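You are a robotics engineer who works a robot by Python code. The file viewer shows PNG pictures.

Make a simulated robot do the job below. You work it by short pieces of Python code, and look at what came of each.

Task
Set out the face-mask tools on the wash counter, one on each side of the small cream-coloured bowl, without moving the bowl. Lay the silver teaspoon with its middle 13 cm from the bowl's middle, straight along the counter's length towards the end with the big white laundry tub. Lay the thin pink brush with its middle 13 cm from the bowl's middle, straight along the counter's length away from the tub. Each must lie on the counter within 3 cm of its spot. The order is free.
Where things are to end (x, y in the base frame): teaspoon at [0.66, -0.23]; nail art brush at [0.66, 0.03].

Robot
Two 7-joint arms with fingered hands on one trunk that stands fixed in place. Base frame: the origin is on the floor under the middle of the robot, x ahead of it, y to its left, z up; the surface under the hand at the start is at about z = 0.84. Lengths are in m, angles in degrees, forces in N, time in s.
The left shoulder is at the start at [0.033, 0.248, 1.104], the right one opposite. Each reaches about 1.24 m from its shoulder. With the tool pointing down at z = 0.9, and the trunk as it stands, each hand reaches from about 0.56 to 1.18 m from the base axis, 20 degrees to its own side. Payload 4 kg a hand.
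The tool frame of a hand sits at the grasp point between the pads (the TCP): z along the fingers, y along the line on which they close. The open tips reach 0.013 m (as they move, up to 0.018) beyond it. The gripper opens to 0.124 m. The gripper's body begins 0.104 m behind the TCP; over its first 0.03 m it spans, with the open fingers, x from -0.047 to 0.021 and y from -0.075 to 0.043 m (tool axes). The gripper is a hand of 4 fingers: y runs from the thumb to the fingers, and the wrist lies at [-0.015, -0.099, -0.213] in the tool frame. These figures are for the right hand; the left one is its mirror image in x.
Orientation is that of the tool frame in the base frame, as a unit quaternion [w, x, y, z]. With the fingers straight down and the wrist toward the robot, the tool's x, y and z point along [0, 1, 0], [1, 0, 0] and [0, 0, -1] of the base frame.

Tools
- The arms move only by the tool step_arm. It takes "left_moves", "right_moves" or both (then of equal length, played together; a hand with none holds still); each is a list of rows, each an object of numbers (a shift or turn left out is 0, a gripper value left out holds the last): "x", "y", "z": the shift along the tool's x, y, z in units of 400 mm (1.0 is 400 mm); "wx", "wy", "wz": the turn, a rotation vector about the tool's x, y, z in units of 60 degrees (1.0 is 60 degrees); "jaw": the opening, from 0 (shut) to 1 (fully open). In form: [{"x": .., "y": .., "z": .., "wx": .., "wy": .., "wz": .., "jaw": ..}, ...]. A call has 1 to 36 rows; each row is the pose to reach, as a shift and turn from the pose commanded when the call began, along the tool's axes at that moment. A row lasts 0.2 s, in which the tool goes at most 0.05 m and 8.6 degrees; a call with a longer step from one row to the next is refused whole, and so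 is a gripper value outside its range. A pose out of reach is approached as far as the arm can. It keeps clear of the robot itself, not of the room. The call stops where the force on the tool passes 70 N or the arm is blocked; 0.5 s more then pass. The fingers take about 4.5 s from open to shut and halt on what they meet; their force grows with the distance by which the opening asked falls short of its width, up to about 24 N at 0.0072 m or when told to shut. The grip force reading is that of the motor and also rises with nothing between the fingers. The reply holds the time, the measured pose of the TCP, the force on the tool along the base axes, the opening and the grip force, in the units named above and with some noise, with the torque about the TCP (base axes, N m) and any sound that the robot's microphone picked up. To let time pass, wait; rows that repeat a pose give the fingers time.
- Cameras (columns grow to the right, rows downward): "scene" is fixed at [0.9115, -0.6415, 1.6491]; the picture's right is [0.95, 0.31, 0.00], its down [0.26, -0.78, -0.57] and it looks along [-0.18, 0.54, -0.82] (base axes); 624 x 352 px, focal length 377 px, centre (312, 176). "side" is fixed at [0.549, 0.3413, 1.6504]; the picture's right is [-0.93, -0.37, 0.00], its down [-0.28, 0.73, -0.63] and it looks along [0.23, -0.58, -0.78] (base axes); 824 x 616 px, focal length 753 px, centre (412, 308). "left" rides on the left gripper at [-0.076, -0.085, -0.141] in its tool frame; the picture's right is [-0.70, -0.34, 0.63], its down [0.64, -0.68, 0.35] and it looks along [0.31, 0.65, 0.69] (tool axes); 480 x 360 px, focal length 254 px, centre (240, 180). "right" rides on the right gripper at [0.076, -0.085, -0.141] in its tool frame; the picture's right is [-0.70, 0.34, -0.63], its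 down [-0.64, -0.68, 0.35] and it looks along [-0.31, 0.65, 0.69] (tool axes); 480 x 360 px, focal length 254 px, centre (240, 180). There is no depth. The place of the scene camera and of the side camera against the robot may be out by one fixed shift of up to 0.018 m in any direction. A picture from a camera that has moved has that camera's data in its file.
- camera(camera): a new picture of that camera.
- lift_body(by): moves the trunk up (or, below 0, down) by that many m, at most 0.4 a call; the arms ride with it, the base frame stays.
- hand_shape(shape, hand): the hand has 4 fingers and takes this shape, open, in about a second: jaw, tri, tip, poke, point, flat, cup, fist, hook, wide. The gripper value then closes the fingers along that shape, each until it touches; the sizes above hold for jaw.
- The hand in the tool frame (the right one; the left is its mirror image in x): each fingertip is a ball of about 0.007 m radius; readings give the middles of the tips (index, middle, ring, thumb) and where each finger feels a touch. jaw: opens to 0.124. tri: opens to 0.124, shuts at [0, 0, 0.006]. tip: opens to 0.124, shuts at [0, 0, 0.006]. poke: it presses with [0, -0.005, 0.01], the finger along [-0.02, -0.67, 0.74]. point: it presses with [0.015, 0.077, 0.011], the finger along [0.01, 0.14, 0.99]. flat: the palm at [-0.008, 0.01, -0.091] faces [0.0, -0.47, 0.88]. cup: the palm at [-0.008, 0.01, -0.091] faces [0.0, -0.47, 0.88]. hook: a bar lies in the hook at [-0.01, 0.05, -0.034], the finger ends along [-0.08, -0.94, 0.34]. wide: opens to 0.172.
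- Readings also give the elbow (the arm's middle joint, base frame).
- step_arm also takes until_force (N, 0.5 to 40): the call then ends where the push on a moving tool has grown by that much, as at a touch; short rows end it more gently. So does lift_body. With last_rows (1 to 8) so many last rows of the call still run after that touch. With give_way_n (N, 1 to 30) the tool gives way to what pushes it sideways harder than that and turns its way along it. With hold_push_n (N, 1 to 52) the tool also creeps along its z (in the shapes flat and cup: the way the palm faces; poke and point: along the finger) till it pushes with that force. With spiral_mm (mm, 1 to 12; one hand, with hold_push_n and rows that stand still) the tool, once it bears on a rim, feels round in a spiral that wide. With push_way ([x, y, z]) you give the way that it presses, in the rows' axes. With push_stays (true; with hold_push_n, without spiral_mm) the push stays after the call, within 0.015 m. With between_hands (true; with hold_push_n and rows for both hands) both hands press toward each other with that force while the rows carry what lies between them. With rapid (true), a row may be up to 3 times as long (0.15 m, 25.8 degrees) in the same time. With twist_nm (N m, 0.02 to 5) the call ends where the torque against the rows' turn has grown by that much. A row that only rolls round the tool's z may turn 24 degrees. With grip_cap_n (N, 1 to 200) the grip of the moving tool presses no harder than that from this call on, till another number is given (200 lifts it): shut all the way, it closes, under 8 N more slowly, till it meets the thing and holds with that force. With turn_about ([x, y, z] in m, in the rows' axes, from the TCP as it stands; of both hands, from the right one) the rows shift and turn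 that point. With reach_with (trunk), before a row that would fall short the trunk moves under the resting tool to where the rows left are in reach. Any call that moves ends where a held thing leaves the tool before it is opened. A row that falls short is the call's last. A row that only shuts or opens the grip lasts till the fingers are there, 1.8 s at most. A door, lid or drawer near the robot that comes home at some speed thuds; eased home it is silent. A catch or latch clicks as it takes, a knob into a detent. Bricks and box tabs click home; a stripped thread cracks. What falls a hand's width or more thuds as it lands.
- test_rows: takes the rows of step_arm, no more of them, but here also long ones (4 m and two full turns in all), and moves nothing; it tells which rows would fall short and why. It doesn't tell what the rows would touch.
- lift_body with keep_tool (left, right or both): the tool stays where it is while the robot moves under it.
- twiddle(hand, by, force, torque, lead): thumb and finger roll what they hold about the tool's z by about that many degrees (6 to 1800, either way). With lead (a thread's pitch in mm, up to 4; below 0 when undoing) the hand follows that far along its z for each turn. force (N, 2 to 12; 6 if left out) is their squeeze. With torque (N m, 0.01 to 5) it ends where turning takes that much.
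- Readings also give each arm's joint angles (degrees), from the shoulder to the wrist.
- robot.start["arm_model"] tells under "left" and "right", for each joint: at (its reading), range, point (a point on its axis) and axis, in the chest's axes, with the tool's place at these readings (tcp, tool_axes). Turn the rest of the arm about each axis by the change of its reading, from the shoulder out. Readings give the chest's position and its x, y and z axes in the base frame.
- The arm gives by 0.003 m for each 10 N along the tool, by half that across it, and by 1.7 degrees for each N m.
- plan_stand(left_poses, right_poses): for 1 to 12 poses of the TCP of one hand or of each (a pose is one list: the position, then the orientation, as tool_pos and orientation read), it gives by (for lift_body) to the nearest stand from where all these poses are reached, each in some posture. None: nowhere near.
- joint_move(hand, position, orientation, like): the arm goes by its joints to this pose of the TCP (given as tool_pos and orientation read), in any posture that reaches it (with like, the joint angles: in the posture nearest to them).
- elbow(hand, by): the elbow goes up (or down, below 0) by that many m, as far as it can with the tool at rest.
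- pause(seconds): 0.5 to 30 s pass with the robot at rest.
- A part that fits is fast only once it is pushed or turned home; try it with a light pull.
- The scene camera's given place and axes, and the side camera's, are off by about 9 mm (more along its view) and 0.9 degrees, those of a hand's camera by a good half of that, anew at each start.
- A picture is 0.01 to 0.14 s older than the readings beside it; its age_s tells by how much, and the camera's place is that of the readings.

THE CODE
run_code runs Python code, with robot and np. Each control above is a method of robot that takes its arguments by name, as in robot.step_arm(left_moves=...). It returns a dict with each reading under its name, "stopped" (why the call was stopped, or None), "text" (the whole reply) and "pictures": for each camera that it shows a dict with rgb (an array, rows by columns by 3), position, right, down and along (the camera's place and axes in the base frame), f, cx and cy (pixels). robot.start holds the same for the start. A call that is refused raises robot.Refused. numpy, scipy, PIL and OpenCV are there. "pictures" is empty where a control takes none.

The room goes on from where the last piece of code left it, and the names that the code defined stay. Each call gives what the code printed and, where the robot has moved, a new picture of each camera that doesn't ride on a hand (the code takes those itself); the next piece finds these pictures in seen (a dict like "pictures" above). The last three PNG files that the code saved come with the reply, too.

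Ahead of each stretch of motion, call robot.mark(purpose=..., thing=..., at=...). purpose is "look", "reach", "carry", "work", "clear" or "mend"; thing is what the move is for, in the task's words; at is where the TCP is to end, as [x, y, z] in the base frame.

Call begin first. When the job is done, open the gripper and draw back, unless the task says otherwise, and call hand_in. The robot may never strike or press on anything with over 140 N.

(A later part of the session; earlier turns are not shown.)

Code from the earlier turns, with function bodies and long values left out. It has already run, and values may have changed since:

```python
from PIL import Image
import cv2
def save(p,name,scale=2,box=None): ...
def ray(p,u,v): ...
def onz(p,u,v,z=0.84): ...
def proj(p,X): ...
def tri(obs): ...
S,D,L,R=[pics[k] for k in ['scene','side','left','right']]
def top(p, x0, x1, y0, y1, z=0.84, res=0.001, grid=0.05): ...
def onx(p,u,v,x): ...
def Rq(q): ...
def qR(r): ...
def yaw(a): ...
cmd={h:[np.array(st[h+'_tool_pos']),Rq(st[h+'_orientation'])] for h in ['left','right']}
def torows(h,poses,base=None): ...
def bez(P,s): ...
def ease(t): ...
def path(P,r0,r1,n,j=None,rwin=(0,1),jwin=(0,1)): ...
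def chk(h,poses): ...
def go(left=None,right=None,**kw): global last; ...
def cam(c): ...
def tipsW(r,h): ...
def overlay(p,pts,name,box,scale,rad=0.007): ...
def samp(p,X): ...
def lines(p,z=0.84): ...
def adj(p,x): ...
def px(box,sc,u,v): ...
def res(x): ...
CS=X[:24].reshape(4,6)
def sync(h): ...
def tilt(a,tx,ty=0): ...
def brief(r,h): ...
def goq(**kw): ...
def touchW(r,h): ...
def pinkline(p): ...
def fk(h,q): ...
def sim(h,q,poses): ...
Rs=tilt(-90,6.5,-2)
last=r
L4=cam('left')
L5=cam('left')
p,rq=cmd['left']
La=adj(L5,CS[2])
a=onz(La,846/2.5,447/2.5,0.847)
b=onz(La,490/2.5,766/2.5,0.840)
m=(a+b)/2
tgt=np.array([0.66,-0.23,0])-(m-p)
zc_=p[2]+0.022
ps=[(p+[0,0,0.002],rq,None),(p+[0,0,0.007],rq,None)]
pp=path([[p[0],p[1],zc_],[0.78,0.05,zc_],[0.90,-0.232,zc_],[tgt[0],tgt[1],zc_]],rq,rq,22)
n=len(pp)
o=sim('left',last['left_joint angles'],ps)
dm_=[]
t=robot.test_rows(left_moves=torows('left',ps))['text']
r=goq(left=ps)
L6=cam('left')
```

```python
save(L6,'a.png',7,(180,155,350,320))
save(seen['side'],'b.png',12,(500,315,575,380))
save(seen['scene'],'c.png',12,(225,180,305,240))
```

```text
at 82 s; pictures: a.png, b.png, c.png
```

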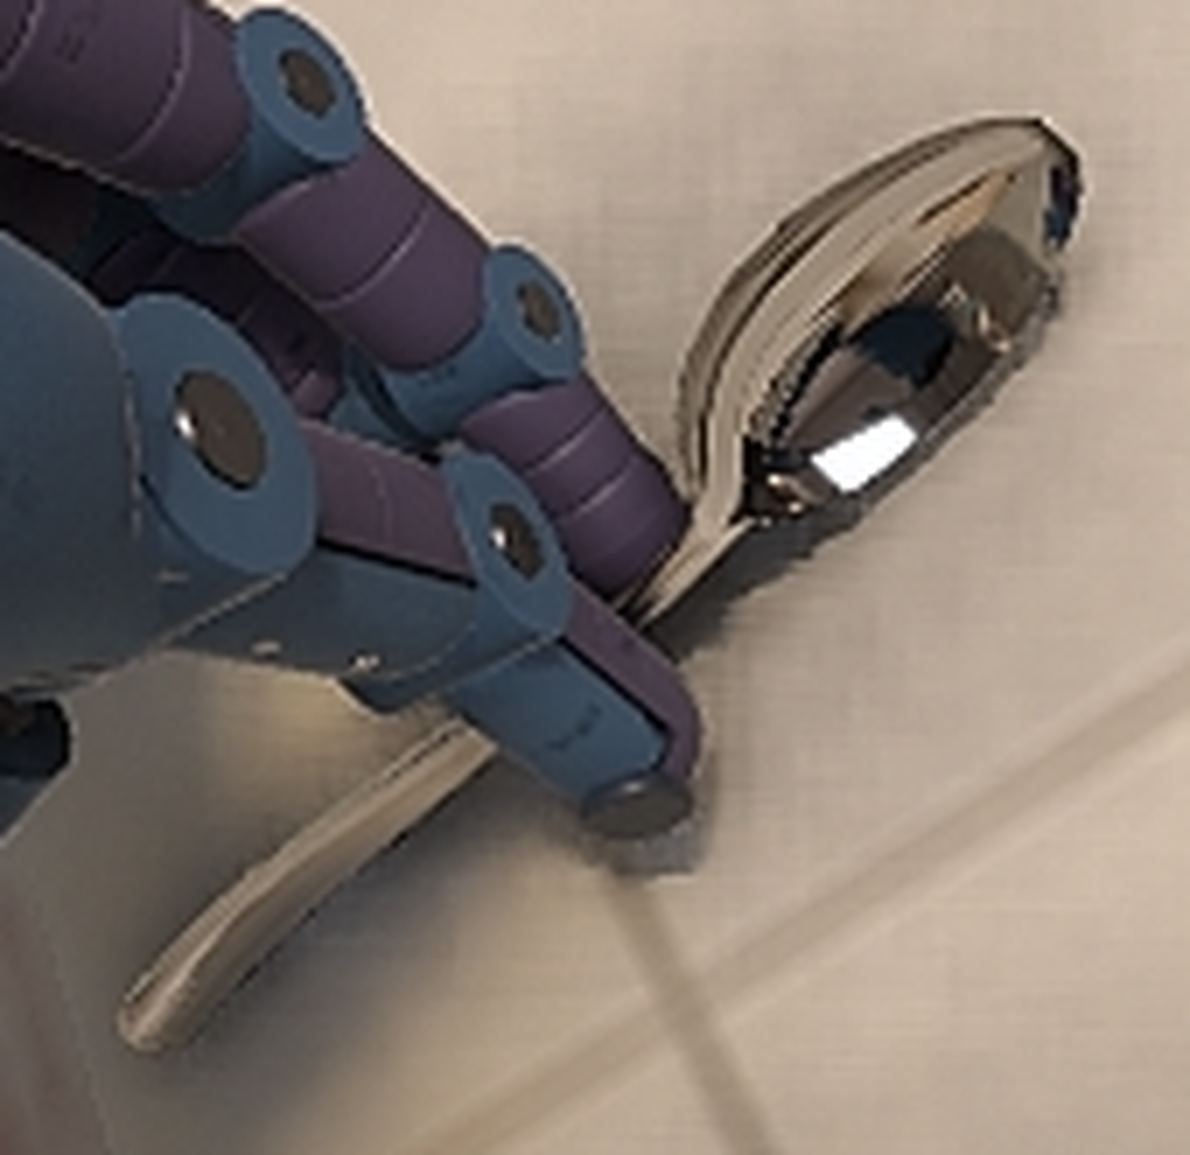

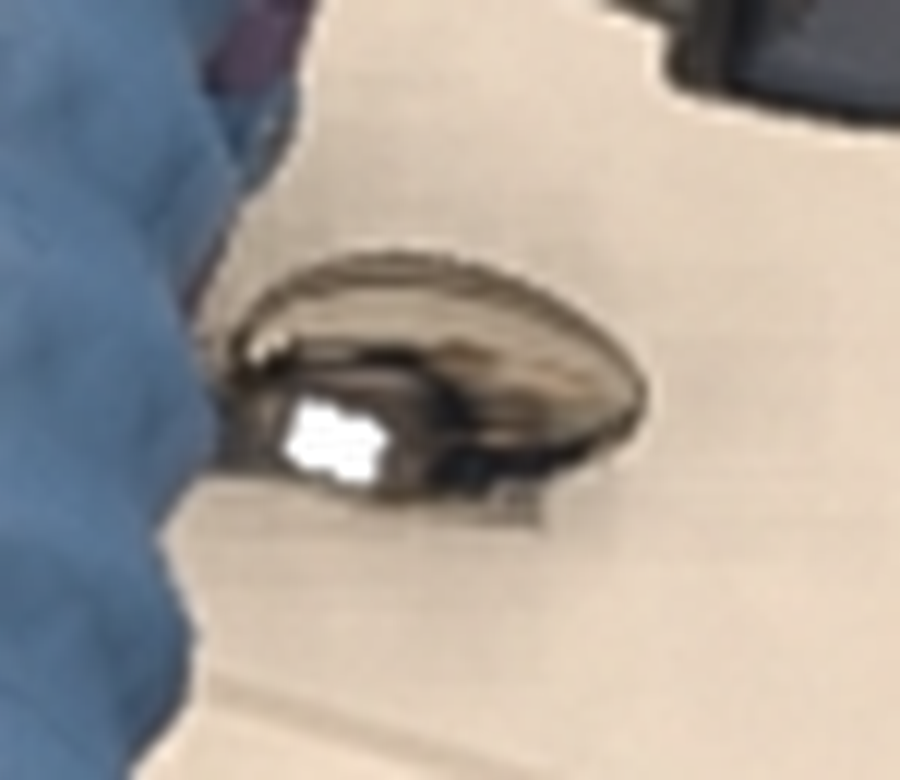

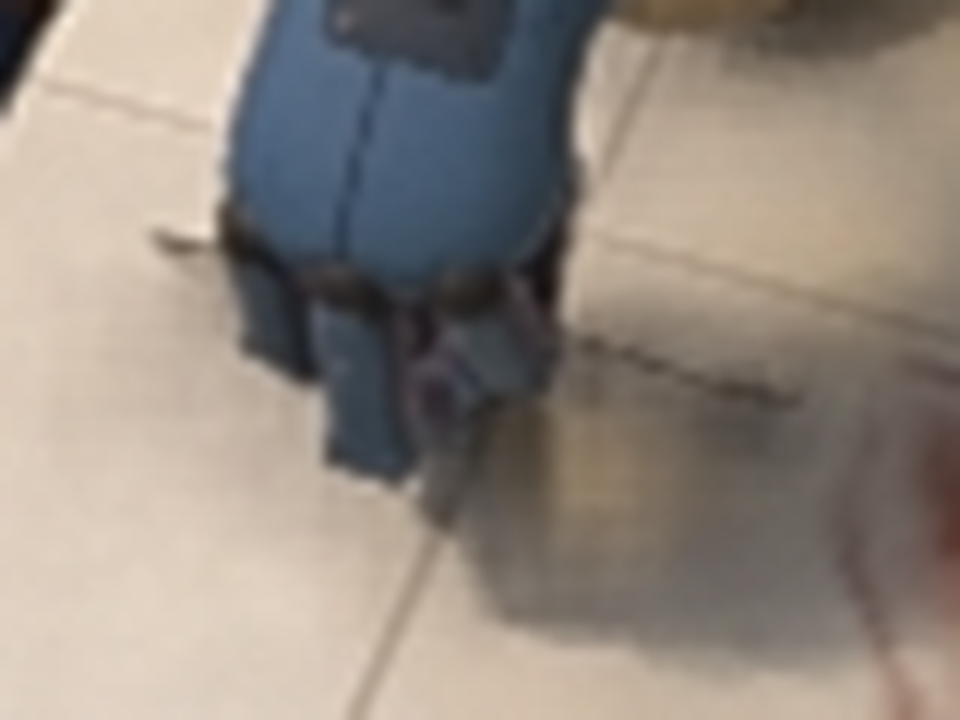

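```python
sync('left');p,rq=cmd['left']
pl=p+[0.002,0,-0.005]
robot.mark(purpose='carry',thing='silver teaspoon',at=[float(v) for v in pl])
r=goq(left=[(p+(pl-p)*s,rq,None) for s in (0.3,0.6,0.85,1.0)],until_force=3)
sync('left');p,rq=cmd['left']
tgt=np.array([0.56,0.20,1.08])
ps=[(p,rq,0.27),(p,rq,0.27),(p+[0,0,0.0005],rq,0.27),(p+[0,0,0.001],rq,0.27),(p+[0,0,0.002],rq,0.27)]
p1=p+[0,0,0.002]
ps+=path([p1,p1+[0,0,0.2],[0.61,-0.10,1.09],tgt],rq,yaw(-25),21,j=(0.27,1.0),jwin=(0.15,1),rwin=(0.2,1))
chk('left',ps)
o=sim('left',last['left_joint angles'],ps)
dc=[];db=[]
for (P,Rr,j),(q,e,w) in zip(ps,o):
    dc.append(min(np.hypot(max(0,np.hypot(x[0]-0.62,x[1]-0.39)-0.037),max(0,x[2]-0.94)) for x in [e+(w-e)*s for s in np.linspace(0,1,20)]))
    pts=[P+Rr.apply([0,s*(0.014+0.062*j),0.014]) for s in (-1,1)]
    db.append(min(np.hypot(max(0,np.hypot(x[0]-0.657,x[1]+0.10)-0.055),max(0,x[2]-0.895)) for x in pts))
print(np.round(dc,3),np.round(db,3),o[-1]);assert min(dc)>0.08 and min(db)>0.03
t=robot.test_rows(left_moves=torows('left',ps))['text'];print(t);assert t.startswith('every row')
robot.mark(purpose='clear',thing='silver teaspoon',at=[float(v) for v in tgt])
r=goq(left=ps)
S3,D3=cam('scene'),cam('side')
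ims=[top(adj(q,CS[c]),0.52,0.82,-0.33,0.13,z=0.8426,res=0.0005) for c,q in [(0,S3),(1,D3)]]
for im in ims:
    for x,y in [(0.66,-0.23),(0.66,0.03)]: cv2.circle(im,(int((0.13-y)/0.0005),int((0.82-x)/0.0005)),60,(0,160,0),1)
Image.fromarray(np.vstack(ims)).save('a.png')
Image.fromarray(np.vstack([S['rgb'],S3['rgb']])).resize((1248,1408),Image.LANCZOS).save('b.png')
```

```text
-- left
tool_pos [0.6553, -0.2318, 0.8553]
orientation [-0.059, 0.998, 0.002, -0.02]
wrist_force [-0.4, 0.2, 1.5]
finger_gap 0.0027
gripper_force 2.7
fingertips [[-0.0092, 0.0052, 0.0051], [0.008, 0.0052, 0.0059], [0.0244, -0.0091, -0.0738], [0.0001, -0.0108, 0.0067]]
touch [[-0.0079, -0.0013, 0.0045], [0.0087, 0.0003, 0.0032], None, [-0.0012, -0.0034, 0.0037]]
elbow [0.5332, 0.2901, 0.9653]
joint angles [79.1, 8.5, -71.0, 90.5, 80.9, -76.4, -12.3]
t 83.3 stopped None []
left max step 0.042766815744745015 6.07882059242629
[0.103 0.103 0.103 0.103 0.103 0.103 0.104 0.106 0.109 0.112 0.116 0.119
 0.121 0.125 0.134 0.149 0.172 0.195 0.219 0.241 0.261 0.277 0.289 0.299
 0.304 0.305] [0.045 0.045 0.045 0.045 0.045 0.045 0.044 0.044 0.039 0.043 0.062 0.089
 0.117 0.132 0.145 0.155 0.162 0.169 0.181 0.198 0.217 0.236 0.252 0.265
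 0.272 0.274] (array([ 86.7649,  56.2583, -52.1831, 130.882 ,  78.3556, -90.6268,
        44.9635]), array([0.3439, 0.6636, 1.0752]), array([0.4765, 0.2555, 1.2932]))
every row is in reach
left fingertips at the last pose, as now bent (base frame): [[0.563, 0.191, 1.074], [0.571, 0.206, 1.074], [0.564, 0.227, 1.153], [0.552, 0.206, 1.072]]
-- left
tool_pos [0.5622, 0.2005, 1.0787]
orientation [-0.001, 0.845, 0.535, 0.001]
wrist_force [-0.2, 0.2, 0.4]
finger_gap 0.1165
gripper_force 0.0
fingertips [[-0.0085, 0.069, 0.0058], [0.0089, 0.069, 0.0056], [0.0252, -0.0099, -0.0672], [-0.0001, -0.0694, 0.0009]]
touch None
elbow [0.3424, 0.6657, 1.0742]
joint angles [86.8, 56.5, -51.8, 131.2, 78.5, -90.8, 44.8]
t 91.2 stopped None []
at 92 s; pictures: scene, side, a.png, b.png
```

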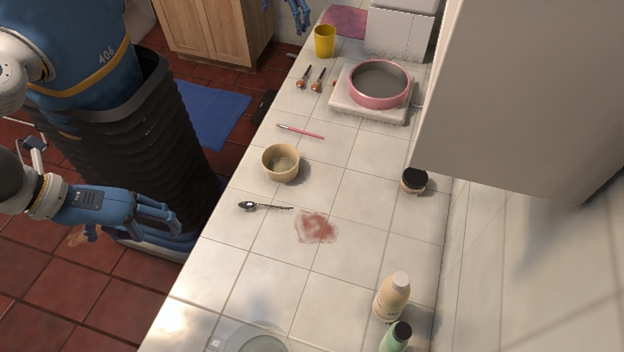

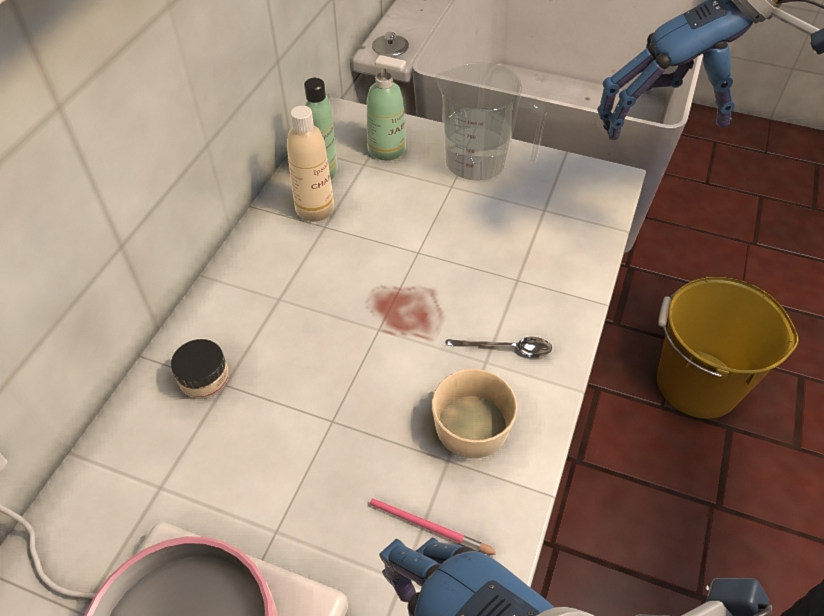

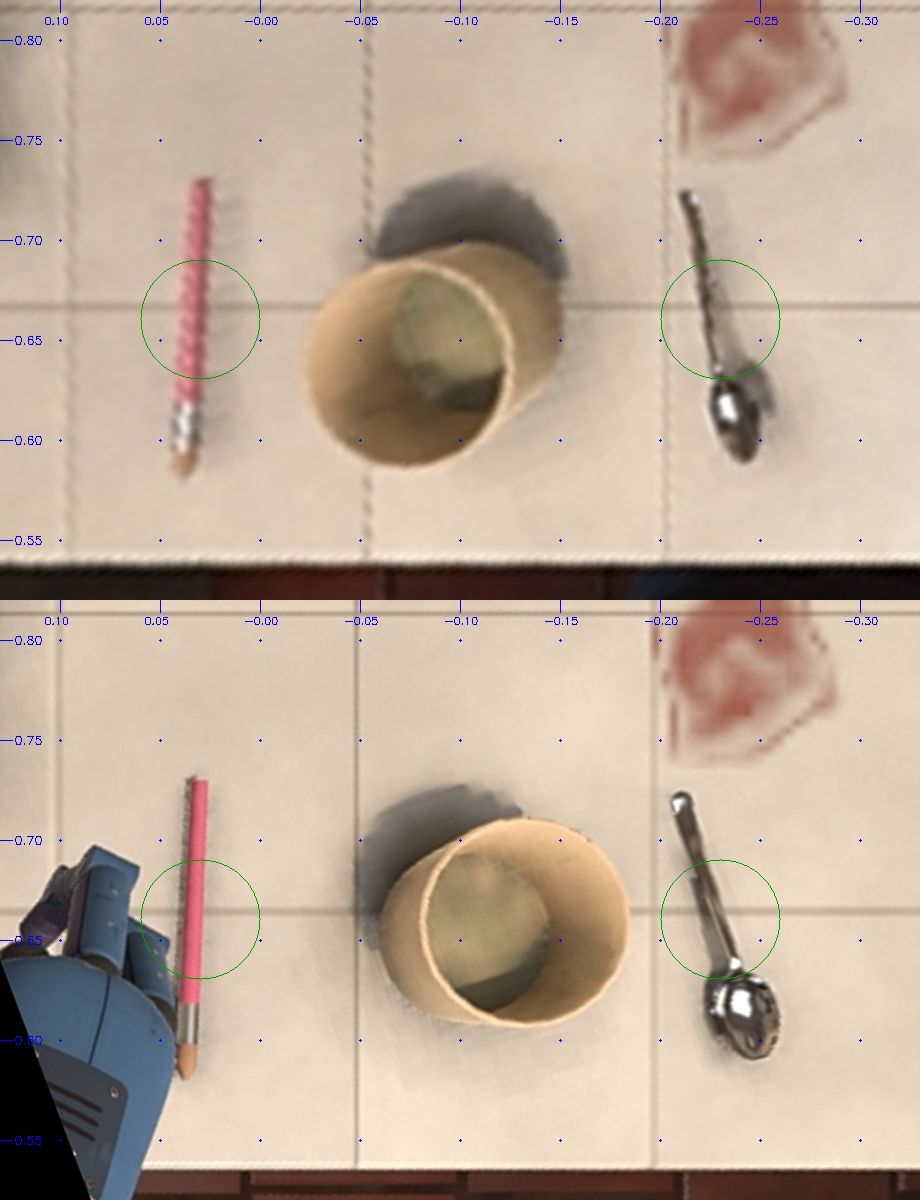

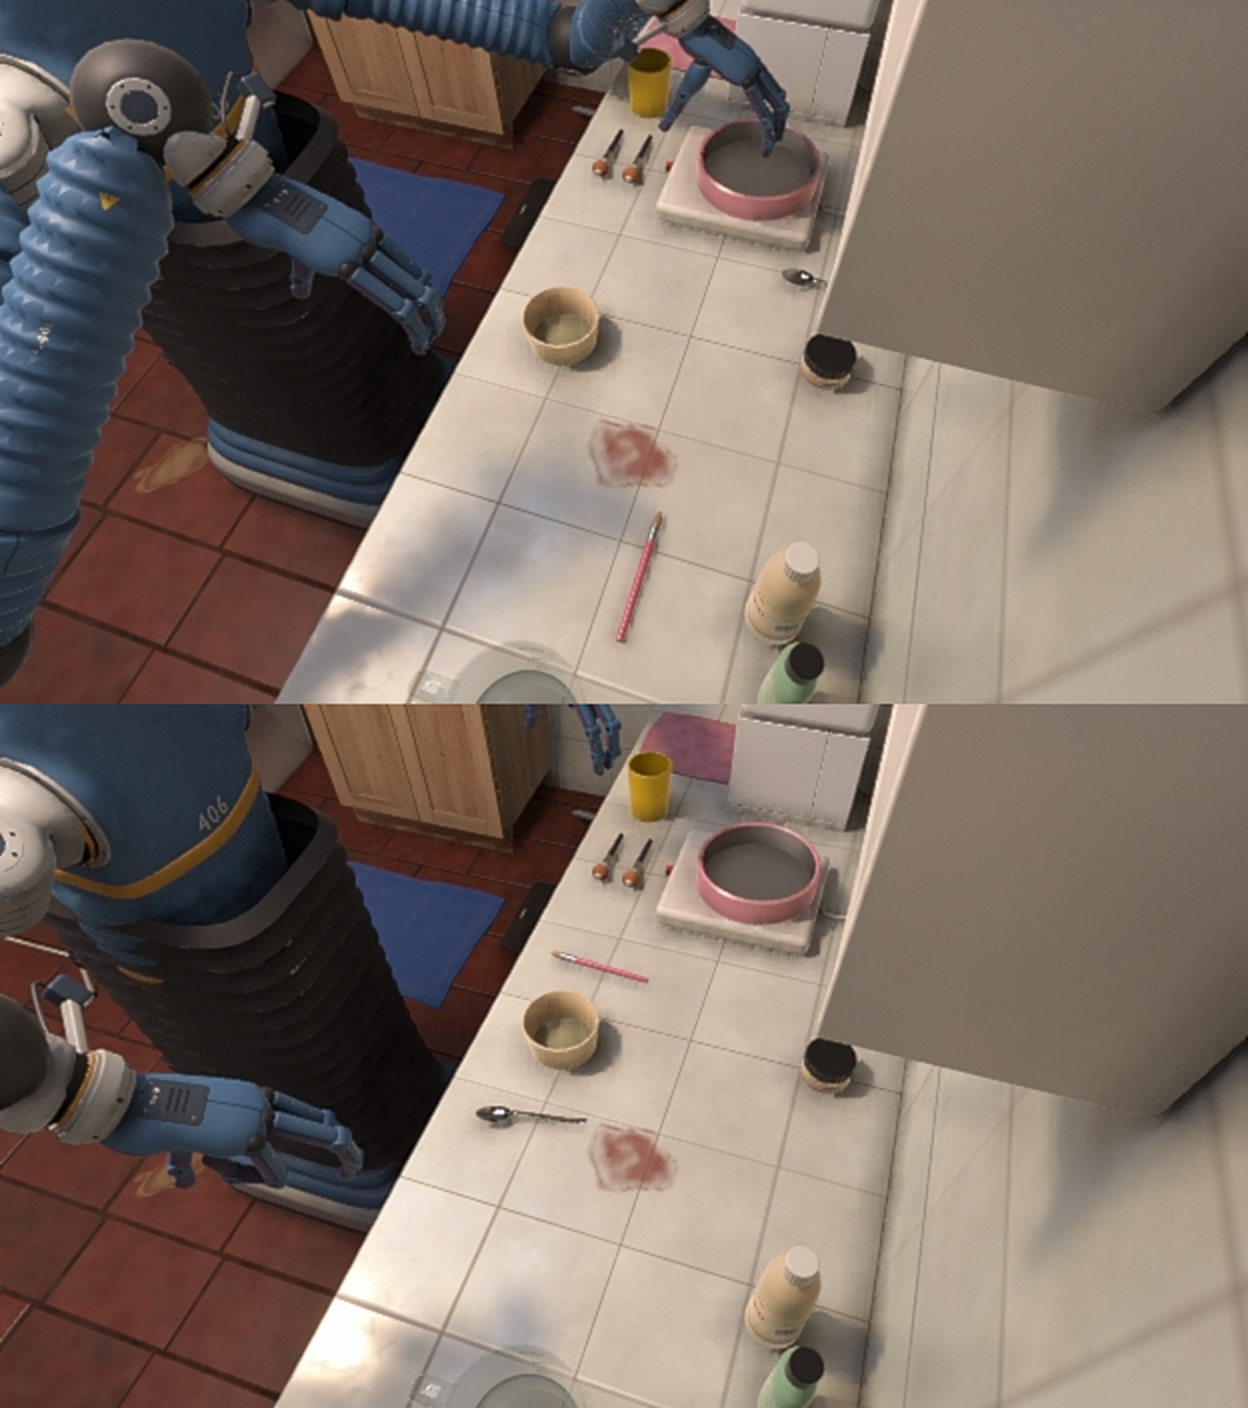

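```python
r=robot.pause(seconds=2)
S4,D4=cam('scene'),cam('side')
ims=[top(adj(q,CS[c]),0.56,0.76,-0.29,0.08,z=0.8426,res=0.0005) for c,q in [(0,S3),(0,S4),(1,D3),(1,D4)]]
Image.fromarray(np.vstack([np.hstack(ims[:2]),np.hstack(ims[2:])])).save('a.png')
```

```text
at 98 s; pictures: scene, side, a.png
```

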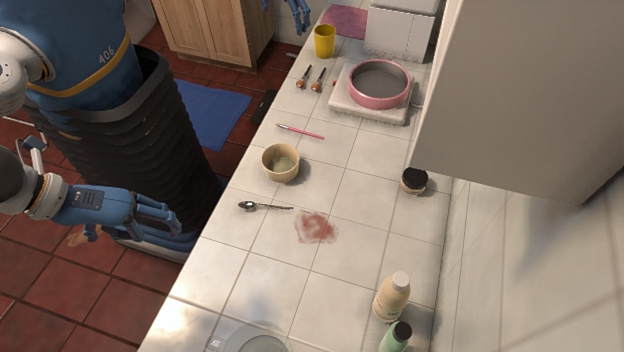

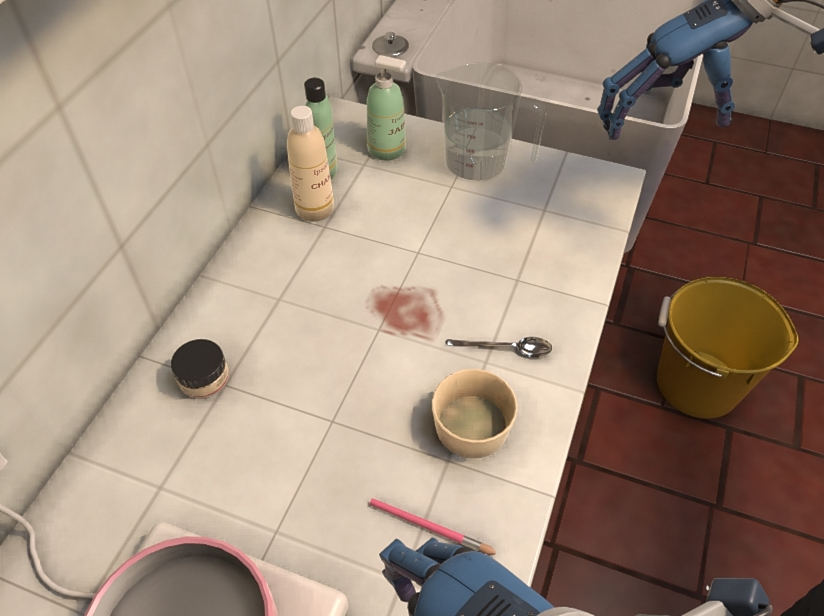

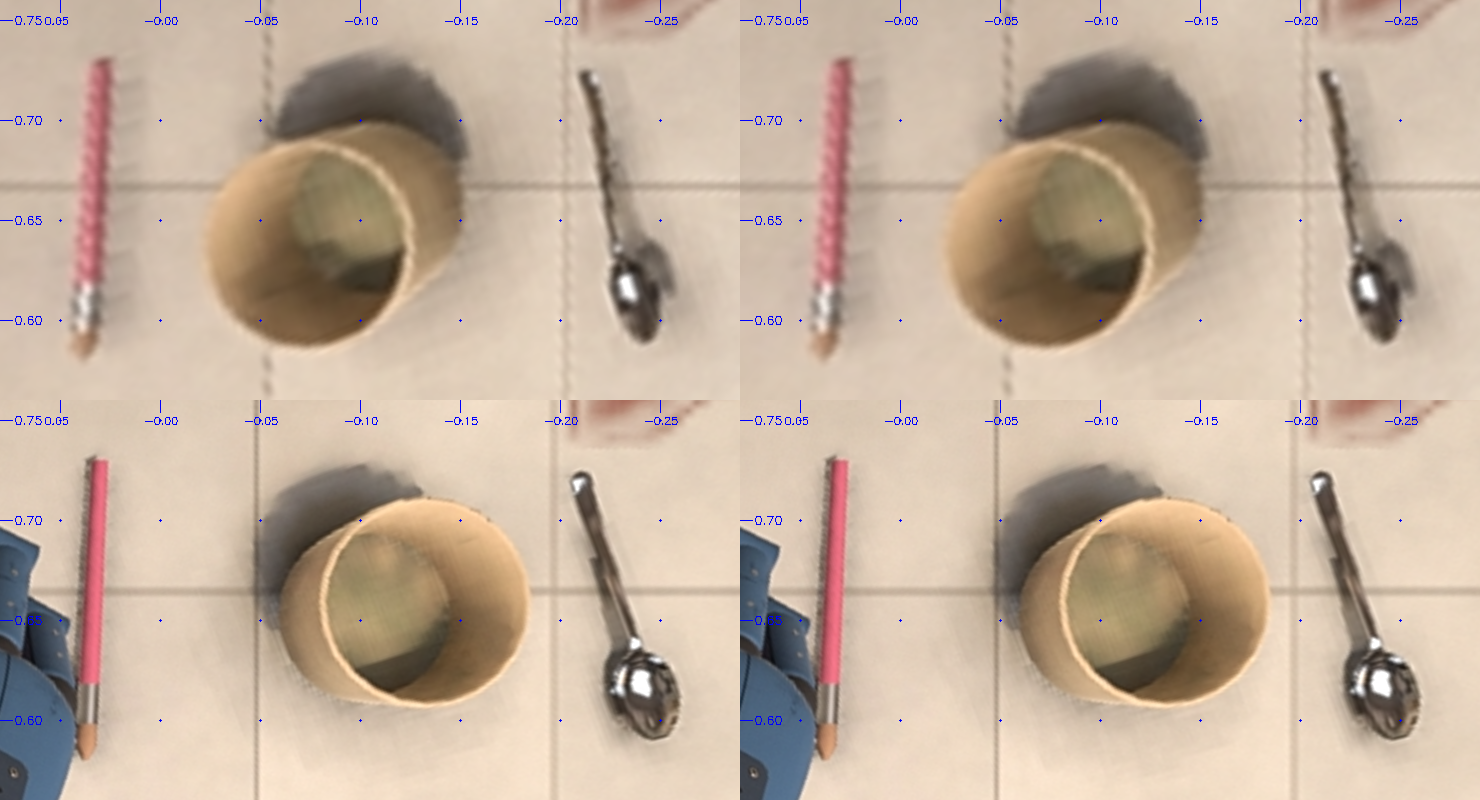

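Request:
hand_in()

```text
Handed in.
```

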